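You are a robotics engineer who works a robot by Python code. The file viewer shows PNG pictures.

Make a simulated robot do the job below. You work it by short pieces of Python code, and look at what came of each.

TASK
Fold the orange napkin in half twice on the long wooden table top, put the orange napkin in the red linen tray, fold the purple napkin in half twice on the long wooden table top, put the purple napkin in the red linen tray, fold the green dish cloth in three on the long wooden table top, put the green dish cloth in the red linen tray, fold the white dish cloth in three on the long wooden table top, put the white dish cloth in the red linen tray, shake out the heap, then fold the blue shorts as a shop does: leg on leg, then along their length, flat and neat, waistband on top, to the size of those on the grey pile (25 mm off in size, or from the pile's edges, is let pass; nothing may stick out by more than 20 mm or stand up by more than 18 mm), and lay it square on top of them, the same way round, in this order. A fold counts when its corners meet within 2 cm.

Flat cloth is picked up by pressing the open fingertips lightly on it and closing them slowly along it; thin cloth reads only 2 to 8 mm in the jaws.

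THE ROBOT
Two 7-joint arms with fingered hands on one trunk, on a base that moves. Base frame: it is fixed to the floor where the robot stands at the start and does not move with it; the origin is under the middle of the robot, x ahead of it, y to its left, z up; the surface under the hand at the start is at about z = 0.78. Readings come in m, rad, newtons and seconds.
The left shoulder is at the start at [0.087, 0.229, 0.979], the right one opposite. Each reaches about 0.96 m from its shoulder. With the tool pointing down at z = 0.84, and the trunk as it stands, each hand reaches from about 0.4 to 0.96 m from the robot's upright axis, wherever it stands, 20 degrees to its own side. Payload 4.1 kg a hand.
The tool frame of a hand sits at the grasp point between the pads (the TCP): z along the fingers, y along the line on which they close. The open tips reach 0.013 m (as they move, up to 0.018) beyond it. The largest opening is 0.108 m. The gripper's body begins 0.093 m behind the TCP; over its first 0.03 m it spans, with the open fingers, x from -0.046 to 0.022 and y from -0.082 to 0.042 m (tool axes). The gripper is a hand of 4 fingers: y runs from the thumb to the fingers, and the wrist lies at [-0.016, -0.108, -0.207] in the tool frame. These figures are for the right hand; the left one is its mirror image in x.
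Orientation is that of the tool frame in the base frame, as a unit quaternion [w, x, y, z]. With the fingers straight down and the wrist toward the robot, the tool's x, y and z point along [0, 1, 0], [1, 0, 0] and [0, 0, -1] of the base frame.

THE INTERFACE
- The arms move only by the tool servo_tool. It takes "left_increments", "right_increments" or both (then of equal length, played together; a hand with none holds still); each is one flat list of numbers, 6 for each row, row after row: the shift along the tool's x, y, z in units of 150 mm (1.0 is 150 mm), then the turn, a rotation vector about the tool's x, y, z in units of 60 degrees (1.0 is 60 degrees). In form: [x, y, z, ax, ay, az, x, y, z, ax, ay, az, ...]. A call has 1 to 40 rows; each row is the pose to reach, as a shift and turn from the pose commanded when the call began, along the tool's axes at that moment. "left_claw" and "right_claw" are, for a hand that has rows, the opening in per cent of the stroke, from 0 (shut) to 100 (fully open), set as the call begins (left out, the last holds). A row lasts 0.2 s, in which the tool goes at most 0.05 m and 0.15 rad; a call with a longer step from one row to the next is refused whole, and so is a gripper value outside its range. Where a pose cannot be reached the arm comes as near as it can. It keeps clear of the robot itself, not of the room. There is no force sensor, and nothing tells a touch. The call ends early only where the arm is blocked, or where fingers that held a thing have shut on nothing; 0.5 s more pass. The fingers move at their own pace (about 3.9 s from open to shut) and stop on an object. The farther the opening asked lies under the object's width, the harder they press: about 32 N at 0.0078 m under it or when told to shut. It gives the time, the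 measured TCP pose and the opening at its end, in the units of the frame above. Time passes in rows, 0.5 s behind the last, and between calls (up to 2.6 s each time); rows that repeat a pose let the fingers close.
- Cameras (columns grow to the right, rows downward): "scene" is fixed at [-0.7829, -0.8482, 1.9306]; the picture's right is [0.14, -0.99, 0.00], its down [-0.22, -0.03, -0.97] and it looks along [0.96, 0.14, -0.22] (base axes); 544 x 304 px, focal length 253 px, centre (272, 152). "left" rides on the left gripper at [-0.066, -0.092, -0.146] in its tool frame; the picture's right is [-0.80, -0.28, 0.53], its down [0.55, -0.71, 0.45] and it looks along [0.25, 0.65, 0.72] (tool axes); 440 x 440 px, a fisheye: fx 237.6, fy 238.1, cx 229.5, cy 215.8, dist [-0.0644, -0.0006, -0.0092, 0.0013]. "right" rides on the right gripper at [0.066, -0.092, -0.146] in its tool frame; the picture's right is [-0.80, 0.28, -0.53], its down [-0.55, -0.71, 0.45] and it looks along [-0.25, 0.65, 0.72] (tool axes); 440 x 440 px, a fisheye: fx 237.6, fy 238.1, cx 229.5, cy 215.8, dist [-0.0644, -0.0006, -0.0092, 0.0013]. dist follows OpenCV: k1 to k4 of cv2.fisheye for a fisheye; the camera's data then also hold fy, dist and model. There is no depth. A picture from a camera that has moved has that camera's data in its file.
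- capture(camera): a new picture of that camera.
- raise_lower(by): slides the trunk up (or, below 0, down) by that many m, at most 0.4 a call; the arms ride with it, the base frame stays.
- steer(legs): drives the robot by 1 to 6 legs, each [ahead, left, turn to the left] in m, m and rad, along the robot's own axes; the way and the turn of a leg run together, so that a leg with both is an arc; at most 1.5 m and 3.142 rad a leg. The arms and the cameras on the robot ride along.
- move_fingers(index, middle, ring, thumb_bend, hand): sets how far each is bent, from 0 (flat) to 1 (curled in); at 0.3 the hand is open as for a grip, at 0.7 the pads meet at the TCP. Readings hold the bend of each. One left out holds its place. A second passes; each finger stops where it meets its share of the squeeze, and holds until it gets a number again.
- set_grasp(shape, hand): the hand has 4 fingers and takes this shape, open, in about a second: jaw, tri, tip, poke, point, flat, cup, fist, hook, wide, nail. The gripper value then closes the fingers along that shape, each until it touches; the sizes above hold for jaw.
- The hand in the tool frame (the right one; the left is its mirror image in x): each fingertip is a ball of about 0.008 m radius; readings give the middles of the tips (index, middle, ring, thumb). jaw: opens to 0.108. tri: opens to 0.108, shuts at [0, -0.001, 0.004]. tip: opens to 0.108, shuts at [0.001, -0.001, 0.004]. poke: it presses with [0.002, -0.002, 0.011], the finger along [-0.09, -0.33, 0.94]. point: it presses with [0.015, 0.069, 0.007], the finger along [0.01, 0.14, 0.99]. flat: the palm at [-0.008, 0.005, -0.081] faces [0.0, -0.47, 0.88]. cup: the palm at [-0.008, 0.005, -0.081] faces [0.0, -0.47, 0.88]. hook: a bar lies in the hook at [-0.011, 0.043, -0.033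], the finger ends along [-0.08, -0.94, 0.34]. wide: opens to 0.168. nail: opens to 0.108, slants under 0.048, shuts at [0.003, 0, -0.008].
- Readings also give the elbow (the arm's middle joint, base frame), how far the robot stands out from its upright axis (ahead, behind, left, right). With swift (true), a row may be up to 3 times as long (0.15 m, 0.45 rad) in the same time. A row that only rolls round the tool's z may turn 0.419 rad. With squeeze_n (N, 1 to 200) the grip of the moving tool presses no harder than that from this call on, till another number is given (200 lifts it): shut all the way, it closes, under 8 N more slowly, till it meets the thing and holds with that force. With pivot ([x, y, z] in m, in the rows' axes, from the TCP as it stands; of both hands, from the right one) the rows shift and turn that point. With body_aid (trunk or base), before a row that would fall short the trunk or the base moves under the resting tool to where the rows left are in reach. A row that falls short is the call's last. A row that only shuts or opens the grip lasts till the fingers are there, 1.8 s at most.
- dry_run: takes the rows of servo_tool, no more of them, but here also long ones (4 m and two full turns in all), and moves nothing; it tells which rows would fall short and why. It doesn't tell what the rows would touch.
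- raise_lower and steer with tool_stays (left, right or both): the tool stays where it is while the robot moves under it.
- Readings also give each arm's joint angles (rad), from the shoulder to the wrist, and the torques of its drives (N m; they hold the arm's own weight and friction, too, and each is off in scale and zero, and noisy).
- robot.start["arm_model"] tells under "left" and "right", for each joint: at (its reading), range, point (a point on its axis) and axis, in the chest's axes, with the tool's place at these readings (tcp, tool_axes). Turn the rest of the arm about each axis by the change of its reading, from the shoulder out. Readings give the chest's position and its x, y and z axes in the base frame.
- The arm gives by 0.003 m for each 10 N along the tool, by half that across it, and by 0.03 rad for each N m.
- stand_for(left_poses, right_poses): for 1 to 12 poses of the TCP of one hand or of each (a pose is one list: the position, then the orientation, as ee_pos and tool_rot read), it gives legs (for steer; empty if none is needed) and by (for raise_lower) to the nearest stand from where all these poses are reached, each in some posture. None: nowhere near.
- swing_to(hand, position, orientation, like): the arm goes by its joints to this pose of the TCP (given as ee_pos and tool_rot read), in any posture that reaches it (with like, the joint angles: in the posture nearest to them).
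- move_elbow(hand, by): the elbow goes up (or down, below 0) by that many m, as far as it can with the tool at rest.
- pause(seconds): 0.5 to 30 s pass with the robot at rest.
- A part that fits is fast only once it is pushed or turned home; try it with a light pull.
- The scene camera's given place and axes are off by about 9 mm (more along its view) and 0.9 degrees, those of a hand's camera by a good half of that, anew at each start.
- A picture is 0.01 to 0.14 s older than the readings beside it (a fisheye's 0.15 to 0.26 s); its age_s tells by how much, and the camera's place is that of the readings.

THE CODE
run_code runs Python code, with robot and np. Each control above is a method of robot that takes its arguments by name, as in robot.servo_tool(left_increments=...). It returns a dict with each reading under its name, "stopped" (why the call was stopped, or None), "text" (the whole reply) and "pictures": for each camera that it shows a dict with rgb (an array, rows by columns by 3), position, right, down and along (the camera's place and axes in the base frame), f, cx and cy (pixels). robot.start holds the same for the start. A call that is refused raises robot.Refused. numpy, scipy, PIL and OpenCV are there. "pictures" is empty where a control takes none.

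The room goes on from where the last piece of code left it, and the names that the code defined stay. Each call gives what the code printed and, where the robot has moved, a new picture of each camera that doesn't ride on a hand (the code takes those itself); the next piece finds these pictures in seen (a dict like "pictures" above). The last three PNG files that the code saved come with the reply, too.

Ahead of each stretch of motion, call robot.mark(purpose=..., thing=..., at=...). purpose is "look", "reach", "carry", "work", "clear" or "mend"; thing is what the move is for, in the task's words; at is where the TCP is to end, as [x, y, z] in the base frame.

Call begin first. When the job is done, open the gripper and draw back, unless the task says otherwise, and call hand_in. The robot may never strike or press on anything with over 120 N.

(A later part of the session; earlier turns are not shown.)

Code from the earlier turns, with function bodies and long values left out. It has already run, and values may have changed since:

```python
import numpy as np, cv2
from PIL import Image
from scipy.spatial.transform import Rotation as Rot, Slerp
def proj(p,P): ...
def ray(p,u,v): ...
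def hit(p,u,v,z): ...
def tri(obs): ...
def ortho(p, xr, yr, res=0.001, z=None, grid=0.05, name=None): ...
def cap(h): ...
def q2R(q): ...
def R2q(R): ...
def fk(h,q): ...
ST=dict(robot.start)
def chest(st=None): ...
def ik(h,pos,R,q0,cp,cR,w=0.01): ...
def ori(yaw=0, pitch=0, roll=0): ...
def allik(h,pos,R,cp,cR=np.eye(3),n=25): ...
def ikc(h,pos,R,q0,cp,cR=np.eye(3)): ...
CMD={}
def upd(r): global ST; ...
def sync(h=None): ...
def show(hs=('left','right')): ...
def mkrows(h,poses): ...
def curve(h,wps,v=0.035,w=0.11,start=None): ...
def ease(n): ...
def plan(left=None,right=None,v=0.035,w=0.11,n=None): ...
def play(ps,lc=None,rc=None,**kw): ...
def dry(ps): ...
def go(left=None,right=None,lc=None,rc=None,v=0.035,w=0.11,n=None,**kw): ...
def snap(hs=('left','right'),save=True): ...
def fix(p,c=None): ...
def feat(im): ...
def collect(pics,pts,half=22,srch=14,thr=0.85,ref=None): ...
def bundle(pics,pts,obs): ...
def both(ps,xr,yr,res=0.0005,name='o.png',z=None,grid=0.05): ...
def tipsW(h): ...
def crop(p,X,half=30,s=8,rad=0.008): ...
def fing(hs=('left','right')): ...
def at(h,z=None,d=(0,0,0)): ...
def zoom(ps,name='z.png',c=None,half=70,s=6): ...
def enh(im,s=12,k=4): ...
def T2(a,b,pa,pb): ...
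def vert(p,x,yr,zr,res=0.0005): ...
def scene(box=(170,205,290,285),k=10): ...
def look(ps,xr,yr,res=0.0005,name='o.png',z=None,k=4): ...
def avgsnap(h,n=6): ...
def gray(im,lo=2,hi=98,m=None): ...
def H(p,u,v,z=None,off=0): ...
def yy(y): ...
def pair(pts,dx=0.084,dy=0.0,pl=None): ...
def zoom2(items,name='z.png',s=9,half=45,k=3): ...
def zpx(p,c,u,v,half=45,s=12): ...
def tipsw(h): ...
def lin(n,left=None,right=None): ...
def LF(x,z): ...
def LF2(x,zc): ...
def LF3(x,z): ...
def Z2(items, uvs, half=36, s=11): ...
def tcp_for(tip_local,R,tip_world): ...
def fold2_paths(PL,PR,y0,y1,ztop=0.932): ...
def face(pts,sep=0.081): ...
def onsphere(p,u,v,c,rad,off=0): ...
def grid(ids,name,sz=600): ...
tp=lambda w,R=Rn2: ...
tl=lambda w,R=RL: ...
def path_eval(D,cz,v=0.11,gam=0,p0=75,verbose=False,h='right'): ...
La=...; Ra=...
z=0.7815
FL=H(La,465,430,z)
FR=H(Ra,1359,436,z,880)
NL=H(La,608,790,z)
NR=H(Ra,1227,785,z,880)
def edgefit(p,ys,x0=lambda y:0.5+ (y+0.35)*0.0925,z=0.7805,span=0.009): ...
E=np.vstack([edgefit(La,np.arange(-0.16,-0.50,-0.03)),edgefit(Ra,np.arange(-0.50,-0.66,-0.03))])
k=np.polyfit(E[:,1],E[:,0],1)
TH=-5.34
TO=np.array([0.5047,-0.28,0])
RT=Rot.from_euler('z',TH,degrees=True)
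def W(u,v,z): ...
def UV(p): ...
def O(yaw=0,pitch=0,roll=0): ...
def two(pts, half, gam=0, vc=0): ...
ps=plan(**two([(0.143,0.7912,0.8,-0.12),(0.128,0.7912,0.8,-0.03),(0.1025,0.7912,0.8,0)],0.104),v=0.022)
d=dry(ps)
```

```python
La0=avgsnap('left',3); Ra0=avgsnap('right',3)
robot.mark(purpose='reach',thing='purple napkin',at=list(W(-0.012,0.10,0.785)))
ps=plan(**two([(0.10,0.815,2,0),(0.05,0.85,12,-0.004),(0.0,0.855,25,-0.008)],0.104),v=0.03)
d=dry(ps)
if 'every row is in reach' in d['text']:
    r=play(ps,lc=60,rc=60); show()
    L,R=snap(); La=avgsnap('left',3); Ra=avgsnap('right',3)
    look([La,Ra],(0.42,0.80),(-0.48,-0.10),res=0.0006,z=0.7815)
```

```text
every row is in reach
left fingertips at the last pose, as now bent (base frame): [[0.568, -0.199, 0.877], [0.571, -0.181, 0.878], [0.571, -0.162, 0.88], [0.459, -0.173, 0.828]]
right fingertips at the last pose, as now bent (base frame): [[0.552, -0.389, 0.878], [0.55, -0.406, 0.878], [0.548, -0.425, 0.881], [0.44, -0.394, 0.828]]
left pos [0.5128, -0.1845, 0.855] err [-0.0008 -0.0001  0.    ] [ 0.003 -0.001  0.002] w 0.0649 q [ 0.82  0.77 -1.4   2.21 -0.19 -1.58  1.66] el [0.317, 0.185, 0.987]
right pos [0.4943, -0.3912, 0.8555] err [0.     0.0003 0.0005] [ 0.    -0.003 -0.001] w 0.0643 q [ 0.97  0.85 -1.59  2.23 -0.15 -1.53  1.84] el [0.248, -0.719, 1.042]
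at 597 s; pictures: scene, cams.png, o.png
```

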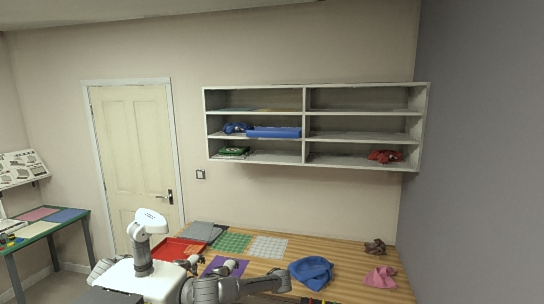

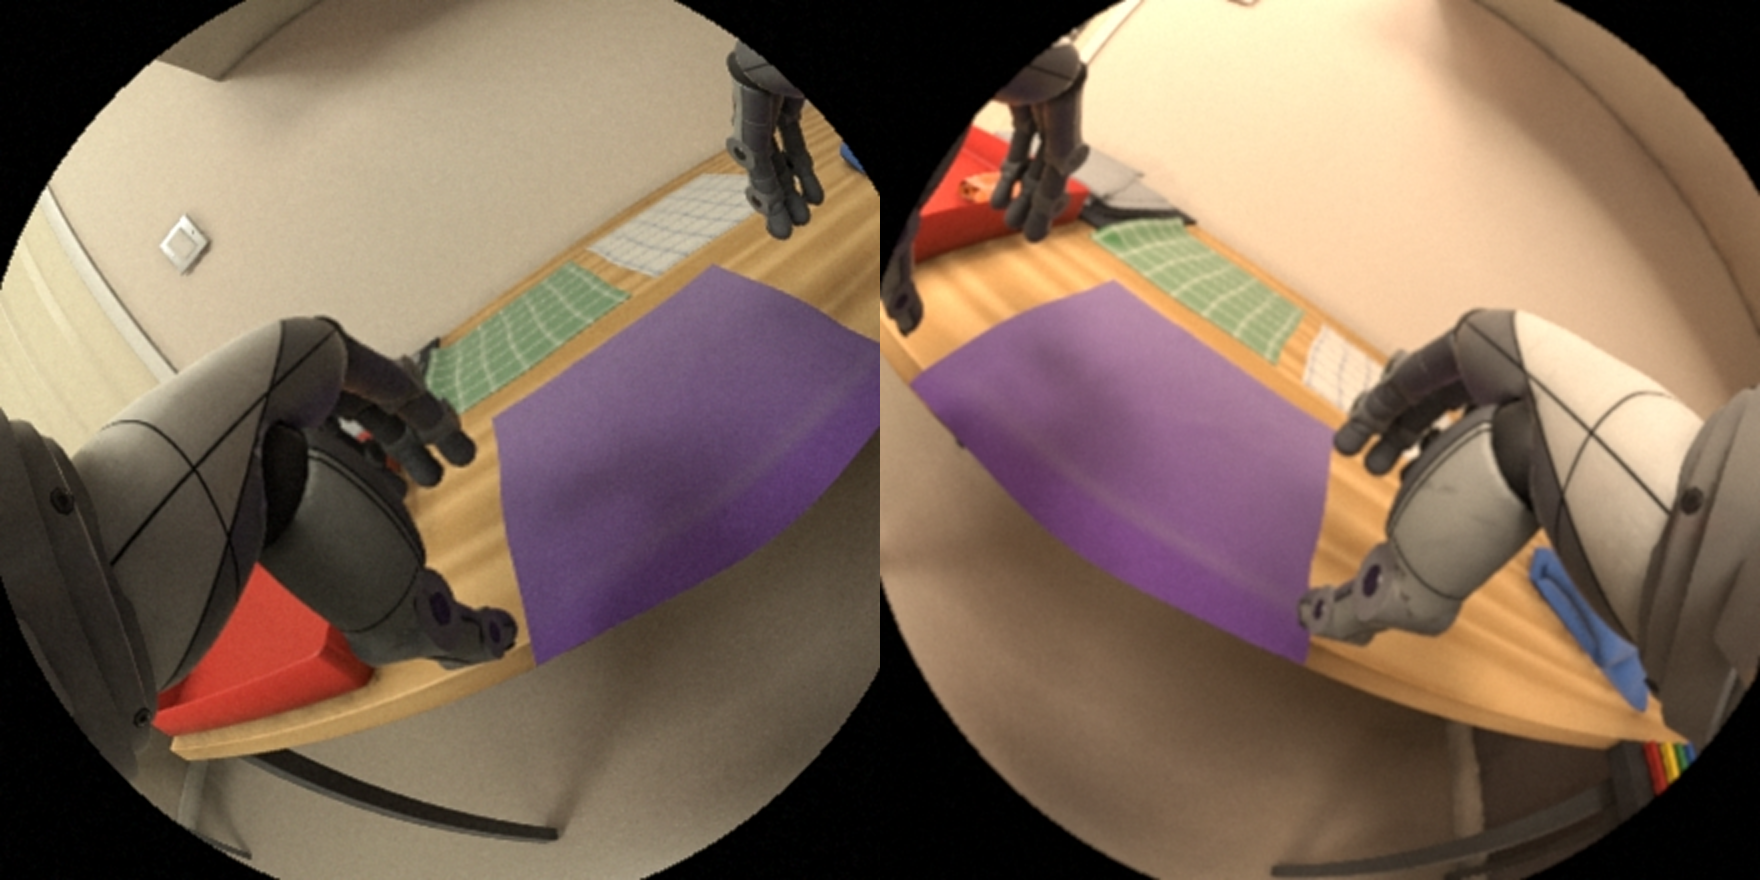

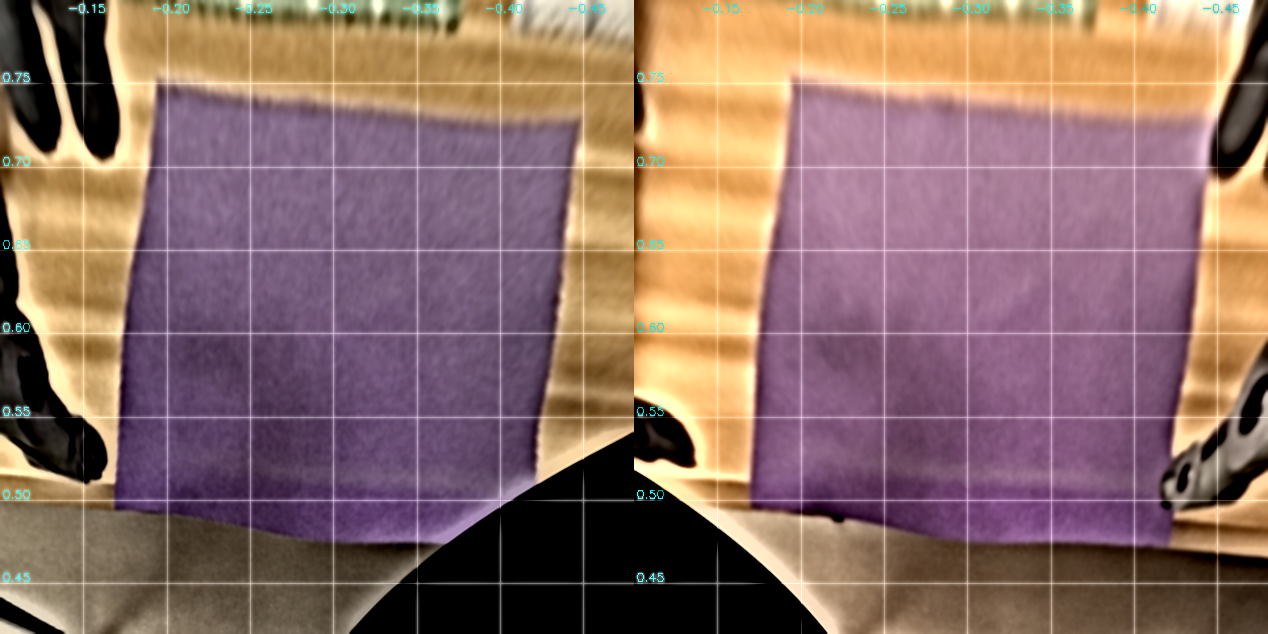

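```python
z=0.7815
NL=T2(La,Ra,(537,665),(912,384)); print('NL',np.round(UV(NL),4))
X,e=tri([(fix(La),537/2-.25,665/2-.25),(fix(La0),562/2-.25,813/2-.25)]); print(np.round(UV(X),4),e)
X,e=tri([(fix(Ra),(1304-880)/2-.25,663/2-.25),(fix(Ra0),(1333-880)/2-.25,807/2-.25)]); print('NR',np.round(UV(X),4),e)
print('FL',np.round(UV(H(La,493,419,z)),4),np.round(UV(H(Ra,1113,280,z,880)),4),np.round(UV(H(La0,402,345,z)),4))
print('FR',np.round(UV(H(La,713,264,z)),4))
print('edge',np.round(UV(H(La,372,677,0.7805)),4),np.round(UV(H(La,180,738,0.7805)),4),np.round(UV(H(Ra,1400,678,0.7805,880)),4))
```

```text
[ 0.503 -0.165  0.773] 0.0015
NL [-0.0124  0.1141  0.773 ]
[-0.0171  0.1121  0.7771] [np.float64(9.745869550481711e-05), np.float64(9.745869550481576e-05)]
NR [-0.013  -0.1474  0.7753] [np.float64(0.0009144120954948202), np.float64(0.0009144120954945567)]
[ 0.7478 -0.1951  0.7815]
[ 0.7508 -0.1954  0.7815]
[ 0.7545 -0.1947  0.7815]
FL [0.2341 0.1071 0.7815] [0.2372 0.1072 0.7815] [0.2408 0.1082 0.7815]
[ 0.7262 -0.447   0.7815]
FR [ 0.2361 -0.1456  0.7815]
[ 0.5442 -0.0602  0.7805]
[0.5651 0.2465 0.7805]
[ 0.4844 -0.4867  0.7805]
edge [0.0189 0.2225 0.7805] [0.0111 0.5298 0.7805] [-0.001  -0.2077  0.7805]
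at 597 s; pictures: none, as the robot has not moved
```

```python
fing()
def tip_pose(u,ztip,p,loc=(0.0,0.0405,0.0045)):
    a=np.radians(p); du=loc[1]*np.cos(a)+loc[2]*np.sin(a); dz=loc[1]*np.sin(a)-loc[2]*np.cos(a)
    return (u-du,ztip-dz,p)
VC=-0.017; HF=0.114
a=tip_pose(0.024,0.7885,56); print(a)
ps=plan(**two([(-0.018,0.815,45),(a[0]-0.002,a[1]+0.02,56),a],HF,vc=VC),v=0.025)
d=dry(ps)
if 'every row is in reach' in d['text']:
    r=play(ps); show(); print(np.round([UV(t) for t in tipsw('left')],4),np.round([UV(t) for t in tipsw('right')],4))
    L,R=snap()
```

```text
left w 0.0649 bend [0.46, 0.46, 0.46, 0.46] tips [[-0.009, 0.04, 0.004], [0.0098, 0.0394, 0.0039], [0.0278, 0.042, 0.001], [0.004, -0.04, 0.003]] tq [17.23, 5.26, 7.69, 5.54, -1.59, -0.12, 0.16]
right w 0.0643 bend [0.46, 0.46, 0.46, 0.47] tips [[0.0082, 0.0401, 0.005], [-0.0091, 0.0406, 0.0036], [-0.0279, 0.0411, 0.0001], [-0.0039, -0.0392, 0.0033]] tq [20.75, 5.16, 9.2, 9.2, -2.33, -0.44, -0.04]
(np.float64(-0.002377981667062934), np.float64(0.7574403463771392), 56)
every row is in reach
left fingertips at the last pose, as now bent (base frame): [[0.535, -0.195, 0.789], [0.537, -0.176, 0.789], [0.536, -0.158, 0.791], [0.491, -0.178, 0.723]]
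right fingertips at the last pose, as now bent (base frame): [[0.518, -0.405, 0.788], [0.515, -0.422, 0.789], [0.511, -0.441, 0.792], [0.471, -0.413, 0.723]]
left pos [0.51, -0.1841, 0.7583] err [-0.0014 -0.0009  0.0009] [ 0.005  0.002 -0.   ] w 0.0649 q [ 0.64  0.63 -1.64  1.69 -1.   -1.53  2.08] el [0.269, 0.161, 0.914]
right pos [0.4904, -0.4112, 0.7584] err [ 0.0003 -0.001   0.001 ] [ 0.002 -0.003  0.003] w 0.0643 q [ 0.74  0.71 -1.78  1.72 -0.95 -1.58  2.21] el [0.204, -0.692, 0.948]
[[ 0.0221  0.0868  0.7891]
 [ 0.0217  0.1056  0.7888]
 [ 0.0208  0.1236  0.7926]
 [-0.0236  0.1002  0.7235]] [[ 0.0244 -0.1237  0.7889]
 [ 0.0236 -0.141   0.7901]
 [ 0.021  -0.1599  0.7924]
 [-0.0211 -0.1359  0.724 ]]
at 600 s; pictures: scene, cams.png
```

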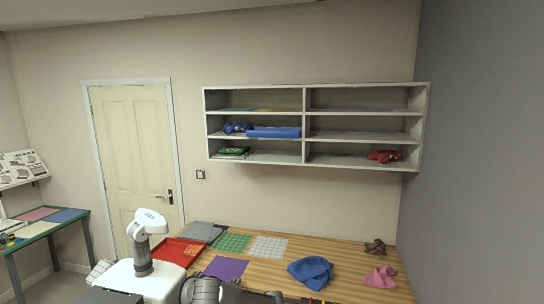

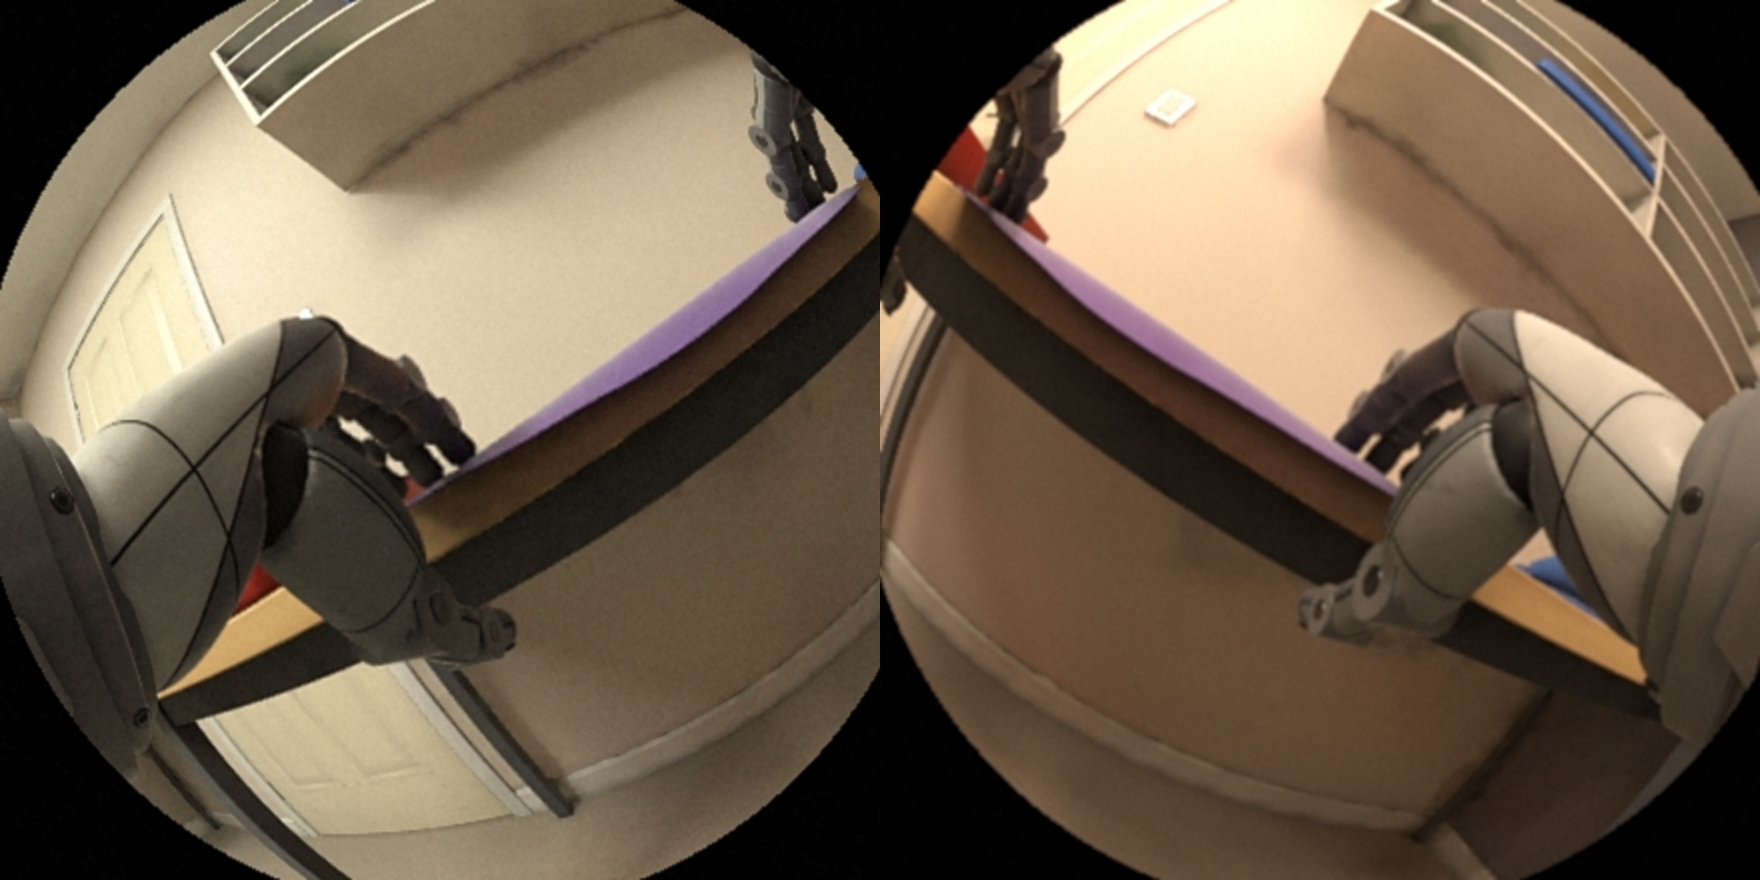

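```python
robot.mark(purpose='reach',thing='purple napkin',at=list(W(-0.011,0.097,0.787)))
b=tip_pose(0.010,0.7878,56)
r=play(plan(**two([(a[0],a[1]-0.0007,56),b],HF,vc=VC),v=0.008))
ps=plan(**two([(b[0]+0.002,b[1]+0.012,60),(-0.011,0.787,68)],HF,vc=VC),v=0.012,w=0.06)
d=dry(ps)
if 'every row is in reach' in d['text']:
    r=play(ps,lc=35,rc=35); show(); print(np.round([UV(t) for t in tipsw('left')],4),np.round([UV(t) for t in tipsw('right')],4))
    L,R=snap()
```

```text
every row is in reach
left fingertips at the last pose, as now bent (base frame): [[0.519, -0.194, 0.823], [0.521, -0.175, 0.823], [0.52, -0.157, 0.825], [0.49, -0.178, 0.749]]
right fingertips at the last pose, as now bent (base frame): [[0.502, -0.404, 0.823], [0.5, -0.421, 0.823], [0.495, -0.439, 0.825], [0.47, -0.413, 0.749]]
left pos [0.5012, -0.1831, 0.787] err [-0.0016 -0.0007 -0.    ] [-0.001  0.004 -0.001] w 0.0374 q [ 0.64  0.61 -1.66  1.63 -1.18 -1.64  2.13] el [0.269, 0.155, 0.91]
right pos [0.4821, -0.4097, 0.7873] err [ 0.0005 -0.0003  0.0003] [0.002 0.002 0.002] w 0.0374 q [ 0.73  0.68 -1.79  1.65 -1.11 -1.7   2.23] el [0.204, -0.684, 0.941]
[[ 0.0022  0.0872  0.8092]
 [ 0.0014  0.1055  0.8098]
 [-0.0019  0.1246  0.8119]
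 [-0.0202  0.0985  0.7612]] [[ 0.0031 -0.1235  0.8099]
 [ 0.0033 -0.1405  0.8103]
 [ 0.0002 -0.1596  0.8123]
 [-0.0179 -0.1332  0.7614]]
at 603 s; pictures: scene, cams.png
```

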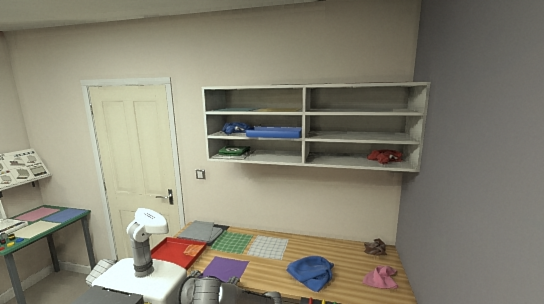

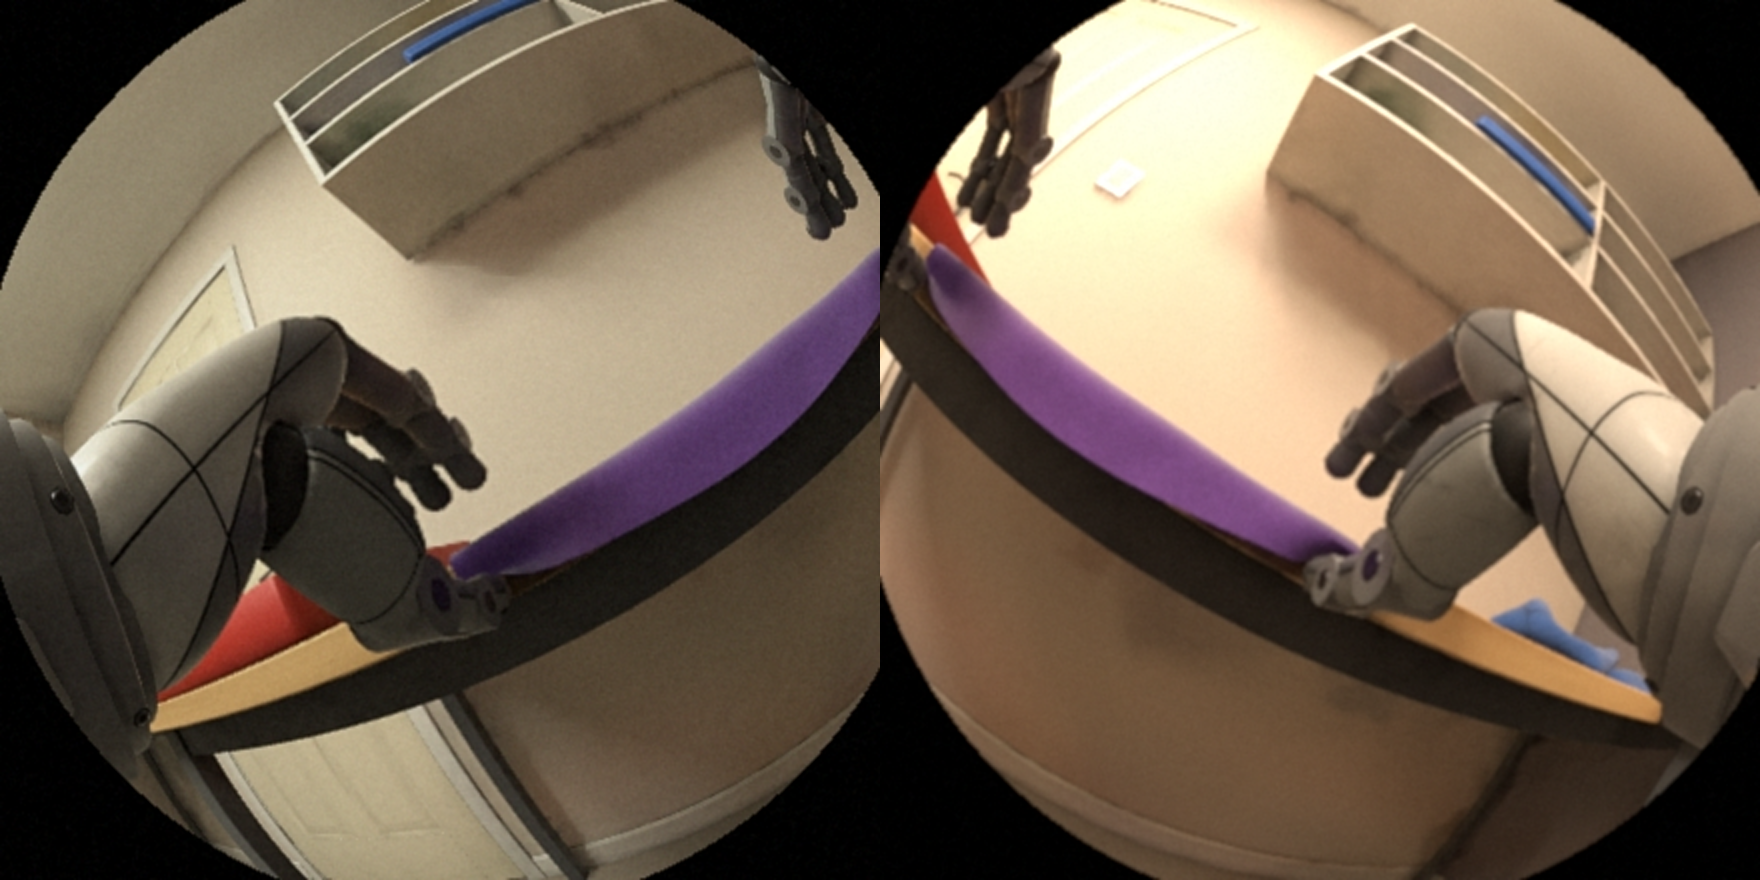

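```python
r=play(lin(7,left=CMD['left'],right=CMD['right']),lc=0,rc=0,squeeze_n=20); show(); fing()
L,R=snap(save=False)
robot.mark(purpose='work',thing='purple napkin',at=list(W(0.21,0.097,0.797)))
ps=plan(**two([(-0.006,0.803,60),(0.035,0.845,35)],HF,vc=VC),v=0.02,w=0.09)
r=play(ps); show(); fing()
L,R=snap(); grid([-4,-3,-2,-1],'g.png')
```

```text
left pos [0.4998, -0.1832, 0.7873] err [-0.003  -0.0008  0.0003] [ 0.     0.005 -0.001] w 0.0 q [ 0.64  0.62 -1.66  1.63 -1.18 -1.64  2.13] el [0.268, 0.155, 0.909]
right pos [0.4816, -0.4097, 0.7875] err [ 0.     -0.0003  0.0005] [0.002 0.002 0.002] w 0.0 q [ 0.73  0.68 -1.79  1.65 -1.11 -1.7   2.23] el [0.204, -0.684, 0.941]
left w 0.0 bend [0.71, 0.71, 0.72, 0.7] tips [[-0.0096, 0.001, 0.0044], [0.0089, 0.0022, 0.0043], [0.0267, 0.0, -0.0002], [-0.0014, -0.0072, 0.0037]] tq [16.18, 5.17, 6.02, 5.32, -0.19, -0.72, 0.08]
right w 0.0 bend [0.69, 0.71, 0.72, 0.7] tips [[0.0071, 0.0061, 0.0058], [-0.0102, 0.0019, 0.0053], [-0.0264, -0.0003, 0.0002], [0.0011, -0.0059, 0.0036]] tq [18.03, 5.14, 7.33, 9.73, -1.0, -0.86, -0.12]
left pos [0.5469, -0.1874, 0.8456] err [-0.0017 -0.0007  0.0006] [0.002 0.001 0.002] w 0.0 q [ 0.81  0.75 -1.46  2.06 -0.4  -1.48  1.75] el [0.314, 0.181, 0.98]
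right pos [0.5275, -0.4142, 0.8449] err [ 0.0001 -0.0005 -0.0001] [ 0.003  0.001 -0.001] w 0.0 q [ 0.94  0.87 -1.64  2.08 -0.38 -1.44  1.93] el [0.237, -0.726, 1.037]
left w 0.0 bend [0.7, 0.71, 0.72, 0.7] tips [[-0.0091, 0.0014, 0.0036], [0.0089, 0.0022, 0.0043], [0.0267, 0.0, -0.0002], [-0.0007, -0.0063, 0.0023]] tq [17.45, 5.25, 7.43, 6.24, -1.44, -0.23, 0.19]
right w 0.0 bend [0.66, 0.71, 0.72, 0.7] tips [[0.0089, 0.0077, 0.007], [-0.0102, 0.0019, 0.0053], [-0.0264, -0.0003, 0.0002], [0.0024, -0.0042, 0.004]] tq [20.11, 7.0, 9.24, 9.18, -2.02, -0.43, -0.07]
at 610 s; pictures: scene, cams.png, g.png
```

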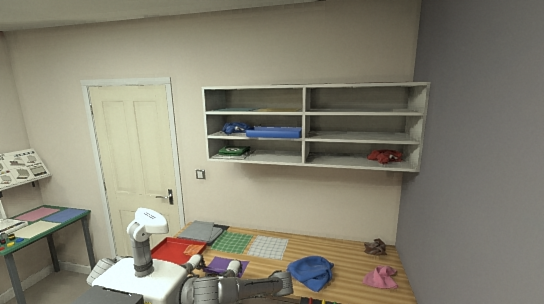

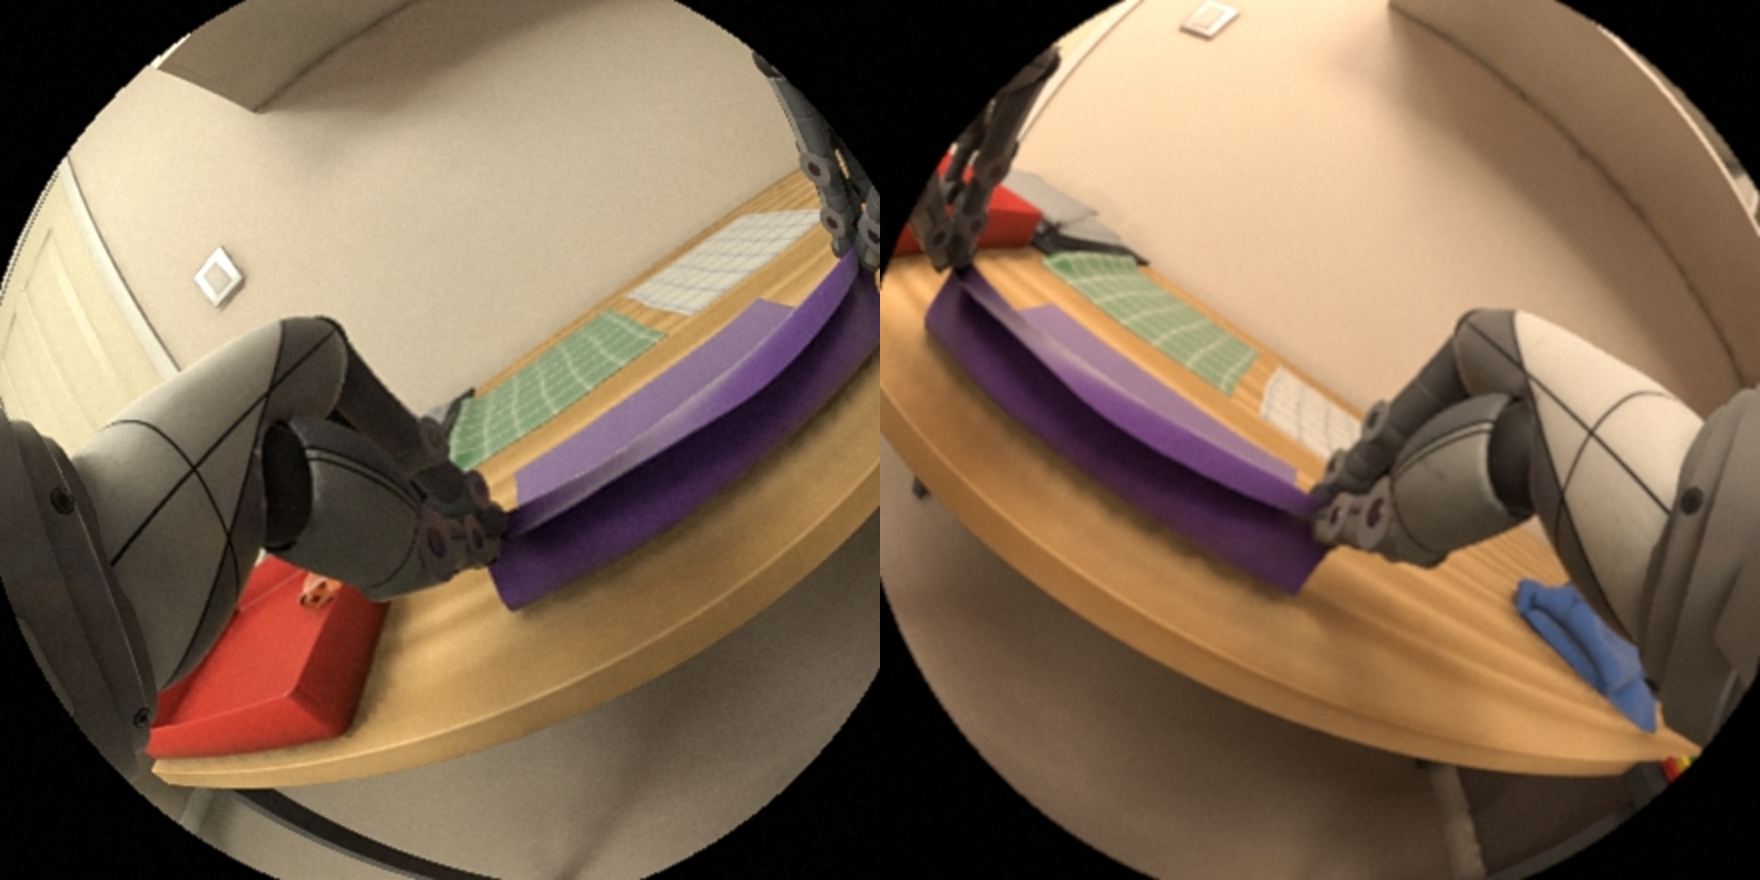

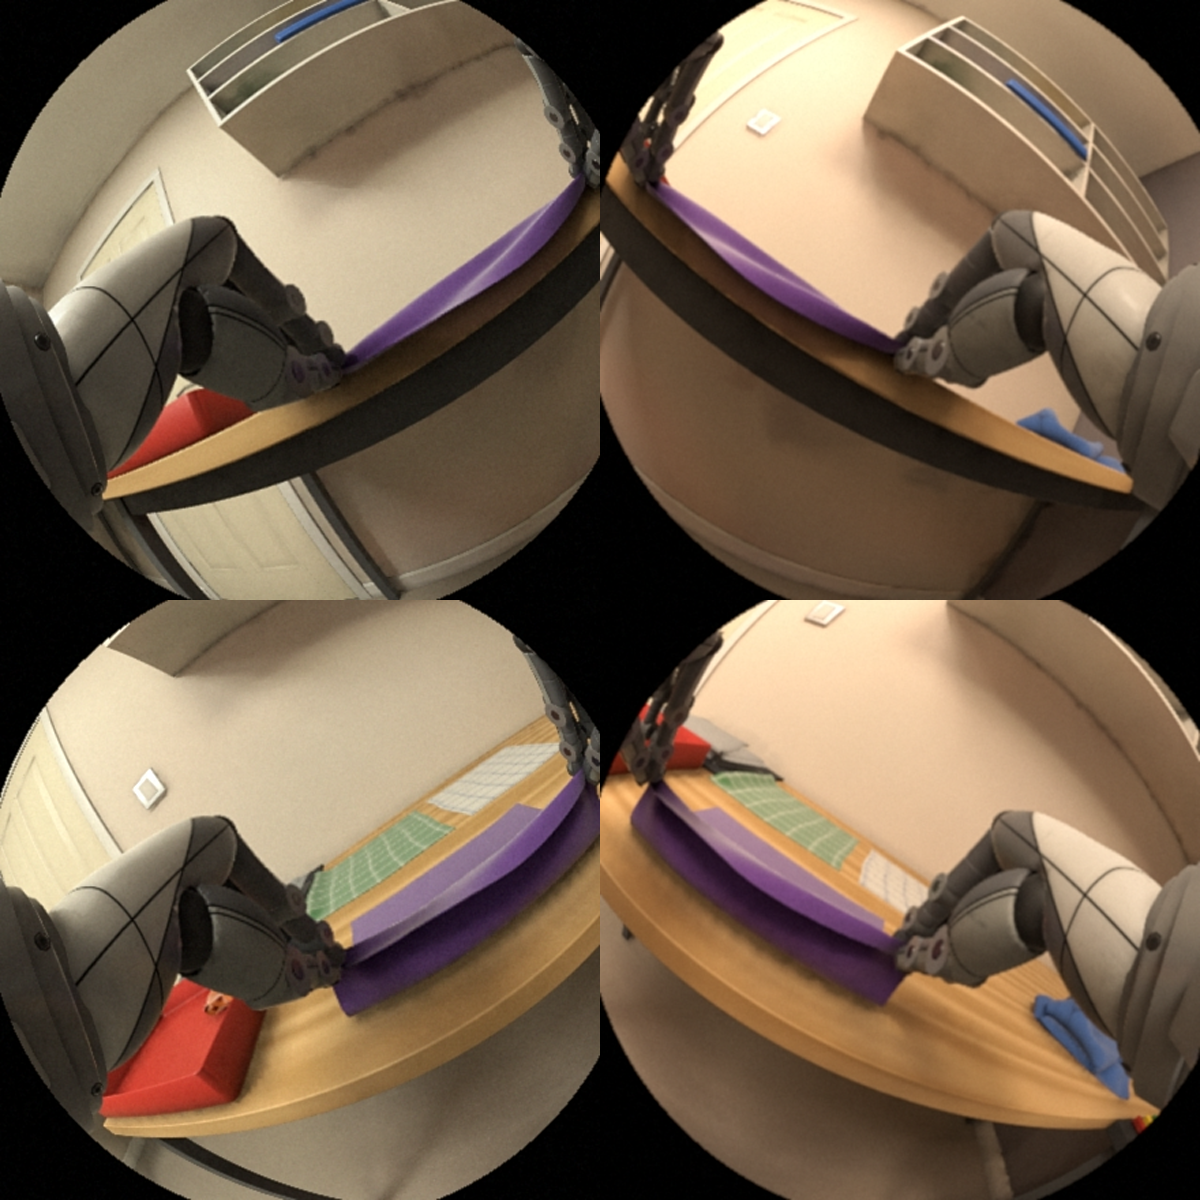

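```python
HF2=HF+0.001
ps=plan(**two([(0.075,0.877,18),(0.105,0.882,5),(0.135,0.862,-5)],HF2,vc=VC),v=0.02,w=0.09)
d=dry(ps)
r=play(ps); show(); fing()
L,R=snap(); La=avgsnap('left',3); Ra=avgsnap('right',3)
look([La,Ra],(0.50,0.80),(-0.48,-0.12),res=0.0005,z=0.7815)
```

```text
every row is in reach
left fingertips at the last pose, as now bent (base frame): [[0.648, -0.205, 0.858], [0.649, -0.187, 0.857], [0.65, -0.169, 0.862], [0.641, -0.196, 0.86]]
right fingertips at the last pose, as now bent (base frame): [[0.634, -0.416, 0.856], [0.628, -0.434, 0.858], [0.624, -0.451, 0.863], [0.622, -0.422, 0.859]]
left pos [0.6473, -0.196, 0.8627] err [-0.0009 -0.001   0.0007] [-0.001 -0.002  0.001] w 0.0 q [ 1.14  0.71 -1.23  1.72  0.76 -1.32  1.32] el [0.387, 0.128, 1.082]
right pos [0.6275, -0.4244, 0.862] err [ 0.0007 -0.0004  0.    ] [0.002 0.    0.003] w 0.0 q [ 1.3   0.83 -1.49  1.75  0.86 -1.12  1.41] el [0.307, -0.683, 1.146]
left w 0.0 bend [0.7, 0.71, 0.72, 0.7] tips [[-0.0091, 0.0014, 0.0036], [0.0089, 0.0022, 0.0043], [0.0267, 0.0, -0.0002], [-0.0004, -0.0049, 0.0036]] tq [23.81, 7.19, 9.61, 3.13, -1.61, 0.12, 0.1]
right w 0.0 bend [0.65, 0.71, 0.72, 0.7] tips [[0.0089, 0.0077, 0.007], [-0.0102, 0.0019, 0.0053], [-0.0264, -0.0003, 0.0002], [0.0016, -0.004, 0.0033]] tq [27.86, 7.97, 11.26, 4.63, -2.28, -0.24, -0.1]
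at 613 s; pictures: scene, cams.png, o.png
```

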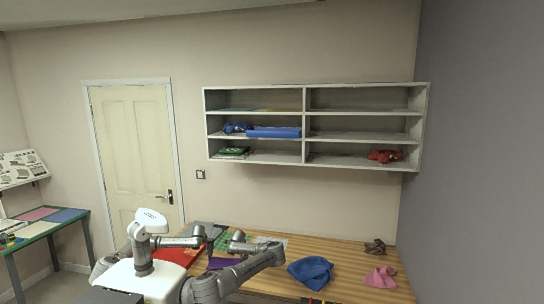

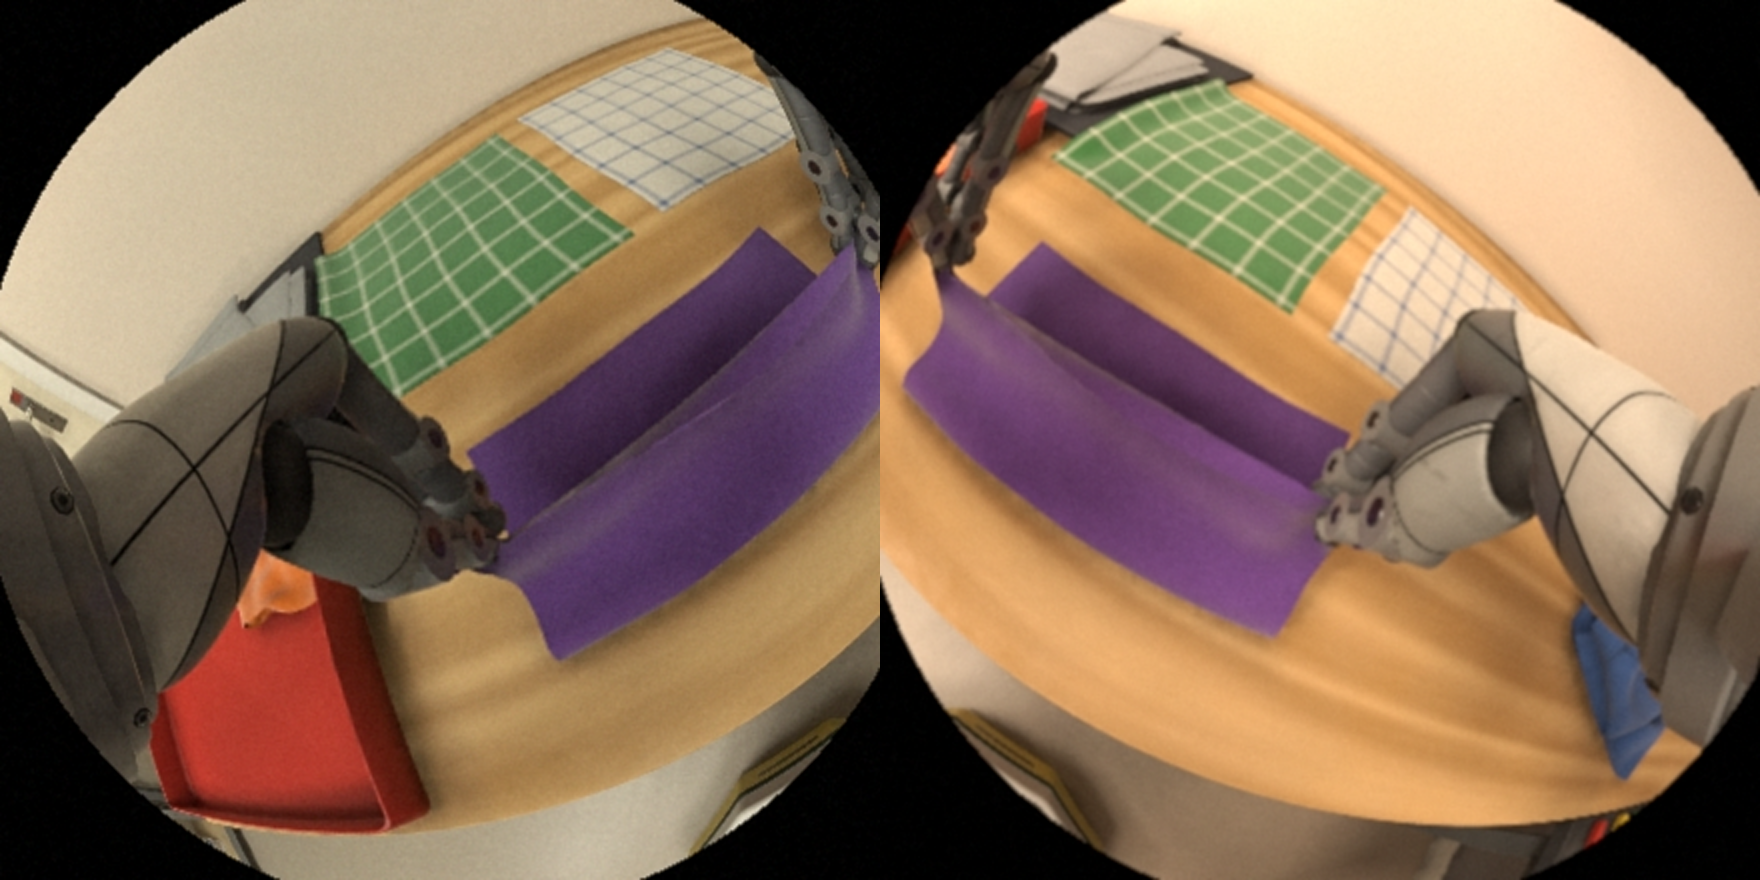

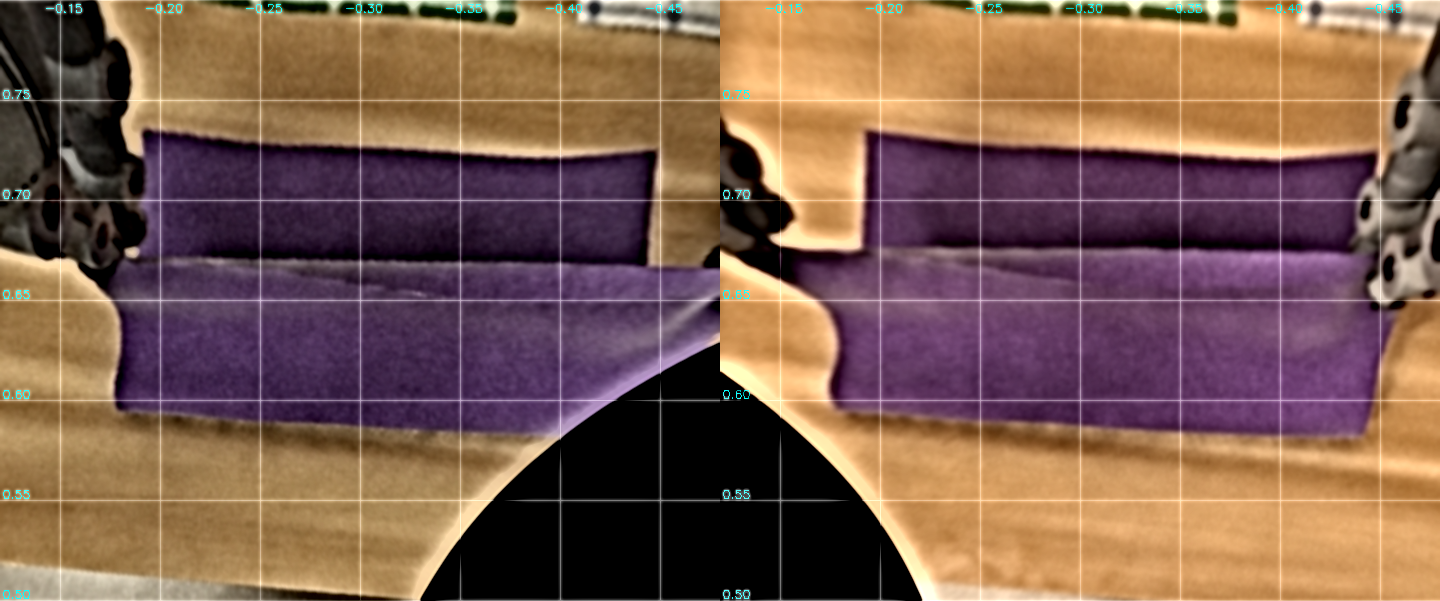

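```python
z=0.7815
FLp=UV(H(La,467,452,z)); FLq=UV(H(Ra,1043,241,z,880)); FRp=UV(H(La,760,227,z)); FRq=UV(H(Ra,1349,433,z,880)); print(FLp,FLq,FRp,FRq)
La=avgsnap('left',8); Ra=avgsnap('right',8)
def crop(p,box,s=8,g=0.7):
    x0,y0,x1,y1=[int(b/2) for b in box]; im=cv2.resize(p['rgb'][y0:y1,x0:x1],None,fx=s,fy=s,interpolation=cv2.INTER_CUBIC)
    return enh(np.clip((im/255.)**g*255,0,255).astype(np.uint8),s=25,k=1.5)
Image.fromarray(np.vstack([np.hstack([crop(La,(440,440,640,600)),crop(Ra,(1180-880,420,1380-880,580))]),np.hstack([crop(Ra,(20,200,220,360)),crop(La,(680,190,880,350))])])).save('z.png')
```

```text
[ 0.7344 -0.1918  0.7815]
[ 0.7354 -0.1939  0.7815]
[ 0.7236 -0.4476  0.7815]
[ 0.7238 -0.4475  0.7815]
[0.2205 0.1092 0.7815] [0.2217 0.1072 0.7815] [ 0.2336 -0.1465  0.7815] [ 0.2337 -0.1463  0.7815]
at 613 s; pictures: z.png
```

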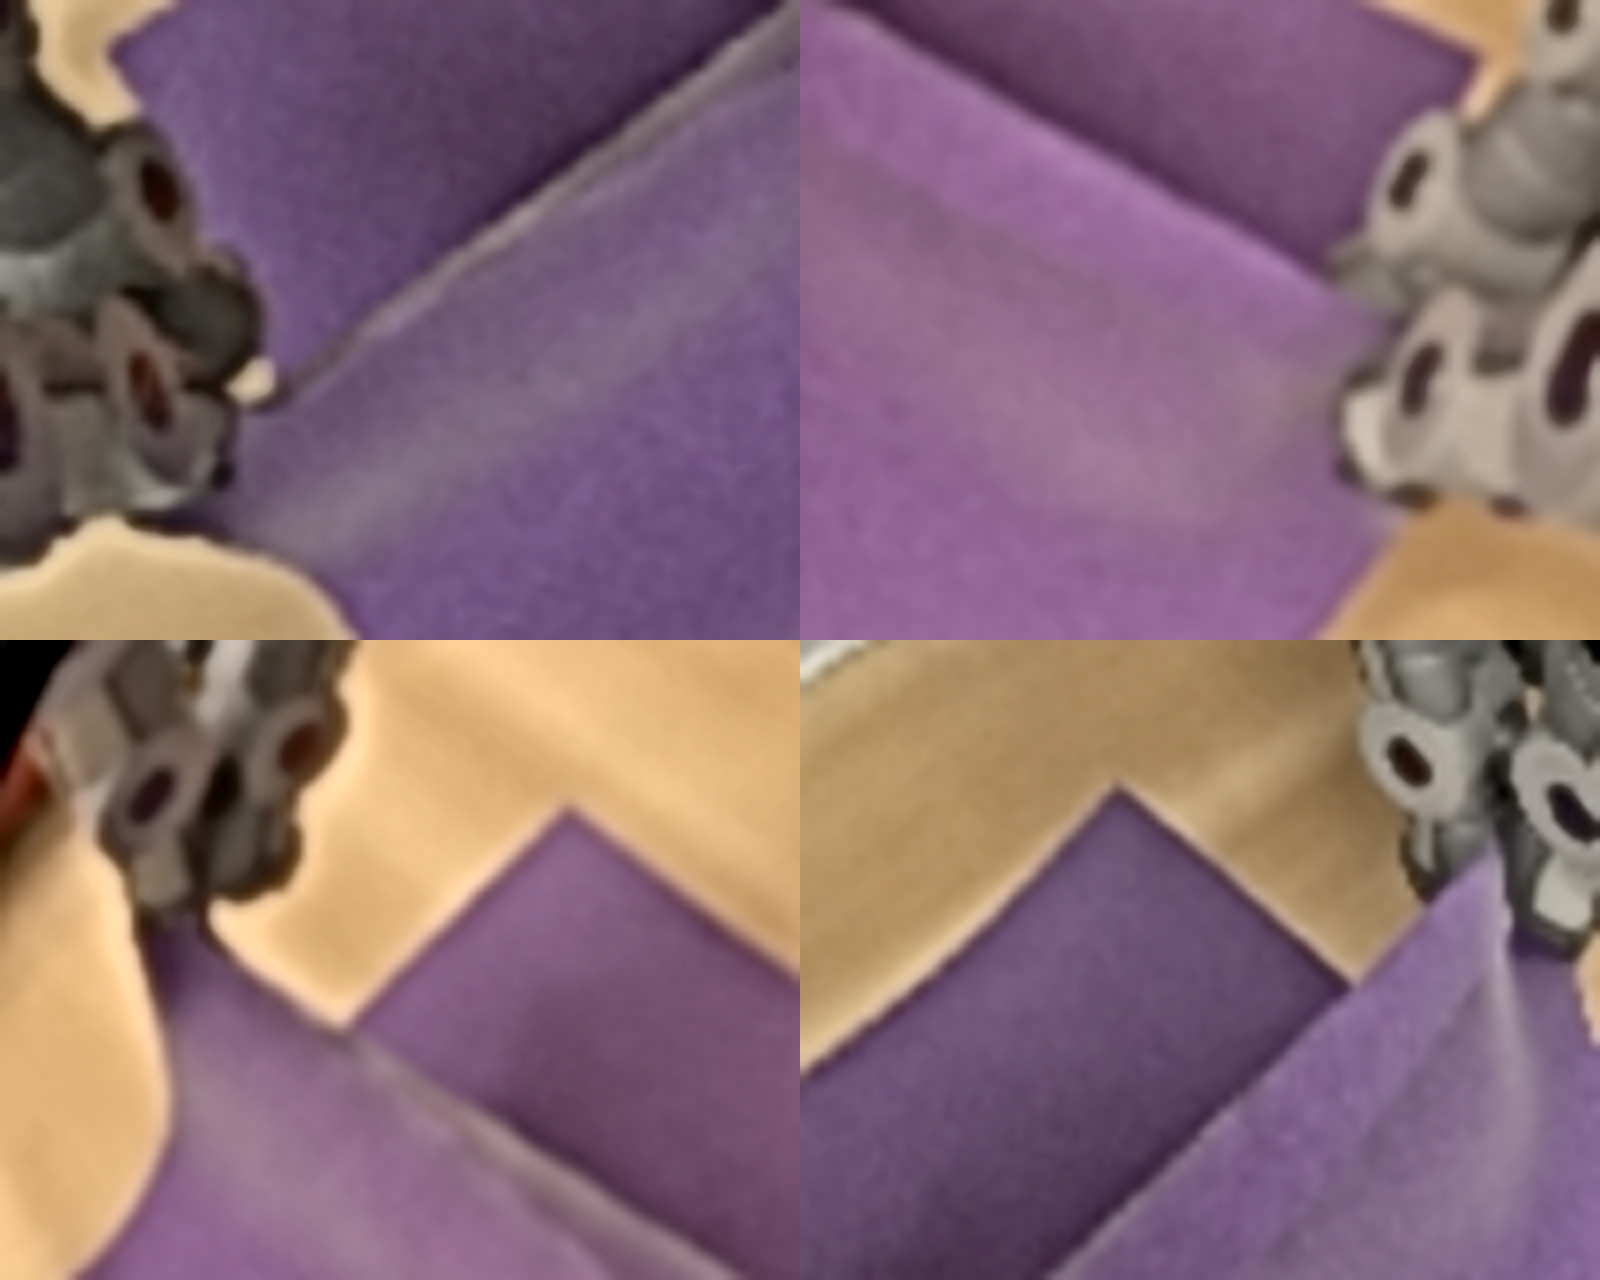

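```python
def onv(p,u,v,vv,off=0):
    q=fix(p); d=RT.inv().apply(ray(q,(u-off)/2-.25,v/2-.25)); o=UV(q['position']); return o+d*(vv-o[1])/d[1]
for vv in (0.108,0.113):
    print(vv); print(np.round([onv(Ra,a,b,vv,880) for a,b in [(937,272),(940,295),(943,320),(935,340),(915,365),(903,384),(912,392)]],4))
    print(np.round([onv(La,a,b,vv) for a,b in [(478,571),(500,575),(522,588),(538,615),(548,645),(558,660)]],4))
print(np.round([onv(Ra,a,b,-0.147,880) for a,b in [(1330,550),(1312,575),(1295,610),(1277,637)]],4))
print(np.round([UV(t) for t in tipsw('left')],4),np.round([UV(t) for t in tipsw('right')],4))
# top silhouette: stereo
def stereo_curve(pa,ca,pb,cb):
    cb=np.array(cb,float); t=np.linspace(0,1,200); dd=np.r_[0,np.cumsum(np.linalg.norm(np.diff(cb,axis=0),axis=1))]; cbi=np.c_[np.interp(t*dd[-1],dd,cb[:,0]),np.interp(t*dd[-1],dd,cb[:,1])]
    out=[]
    for a in ca:
        best=min(((tri([(fix(pa),a[0]/2-.25,a[1]/2-.25),(fix(pb),(b[0]-880)/2-.25,b[1]/2-.25)])) for b in cbi),key=lambda s:s[1][0]); out.append(np.r_[UV(best[0]),best[1][0]])
    return np.round(out,4)
print(stereo_curve(La,[(500,575),(522,588),(538,615),(548,645),(558,660)],Ra,[(937,272),(940,295),(943,320),(935,340),(915,365),(903,384),(912,392)]))
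```

```text
0.108
[[0.1289 0.108  0.8358]
 [0.128  0.108  0.817 ]
 [0.126  0.108  0.7954]
 [0.1159 0.108  0.787 ]
 [0.0954 0.108  0.7871]
 [0.0817 0.108  0.7853]
 [0.0851 0.108  0.77  ]]
[[0.1272 0.108  0.8377]
 [0.1284 0.108  0.8149]
 [0.1235 0.108  0.793 ]
 [0.1077 0.108  0.7871]
 [0.0899 0.108  0.7918]
 [0.0808 0.108  0.787 ]]
0.113
[[0.1311 0.113  0.8304]
 [0.1302 0.113  0.8111]
 [0.1282 0.113  0.7889]
 [0.1178 0.113  0.7802]
 [0.0967 0.113  0.7803]
 [0.0826 0.113  0.7785]
 [0.0861 0.113  0.7627]]
[[0.1316 0.113  0.826 ]
 [0.1329 0.113  0.8017]
 [0.1276 0.113  0.7784]
 [0.1108 0.113  0.7721]
 [0.0918 0.113  0.7771]
 [0.0821 0.113  0.7721]]
[[ 0.1367 -0.147   0.8236]
 [ 0.1241 -0.147   0.8142]
 [ 0.1046 -0.147   0.8112]
 [ 0.0896 -0.147   0.803 ]]
[[0.1353 0.0878 0.859 ]
 [0.136  0.1058 0.8582]
 [0.1341 0.1236 0.8629]
 [0.129  0.0965 0.8595]] [[ 0.1427 -0.1234  0.8544]
 [ 0.1372 -0.1425  0.8565]
 [ 0.1355 -0.1587  0.8618]
 [ 0.1314 -0.1308  0.8591]]
[[0.1275 0.107  0.8175 0.    ]
 [0.1234 0.1079 0.7932 0.    ]
 [0.1077 0.1082 0.7866 0.    ]
 [0.0912 0.1115 0.7816 0.0001]
 [0.0816 0.1093 0.7831 0.0005]]
at 613 s; pictures: none, as the robot has not moved
```

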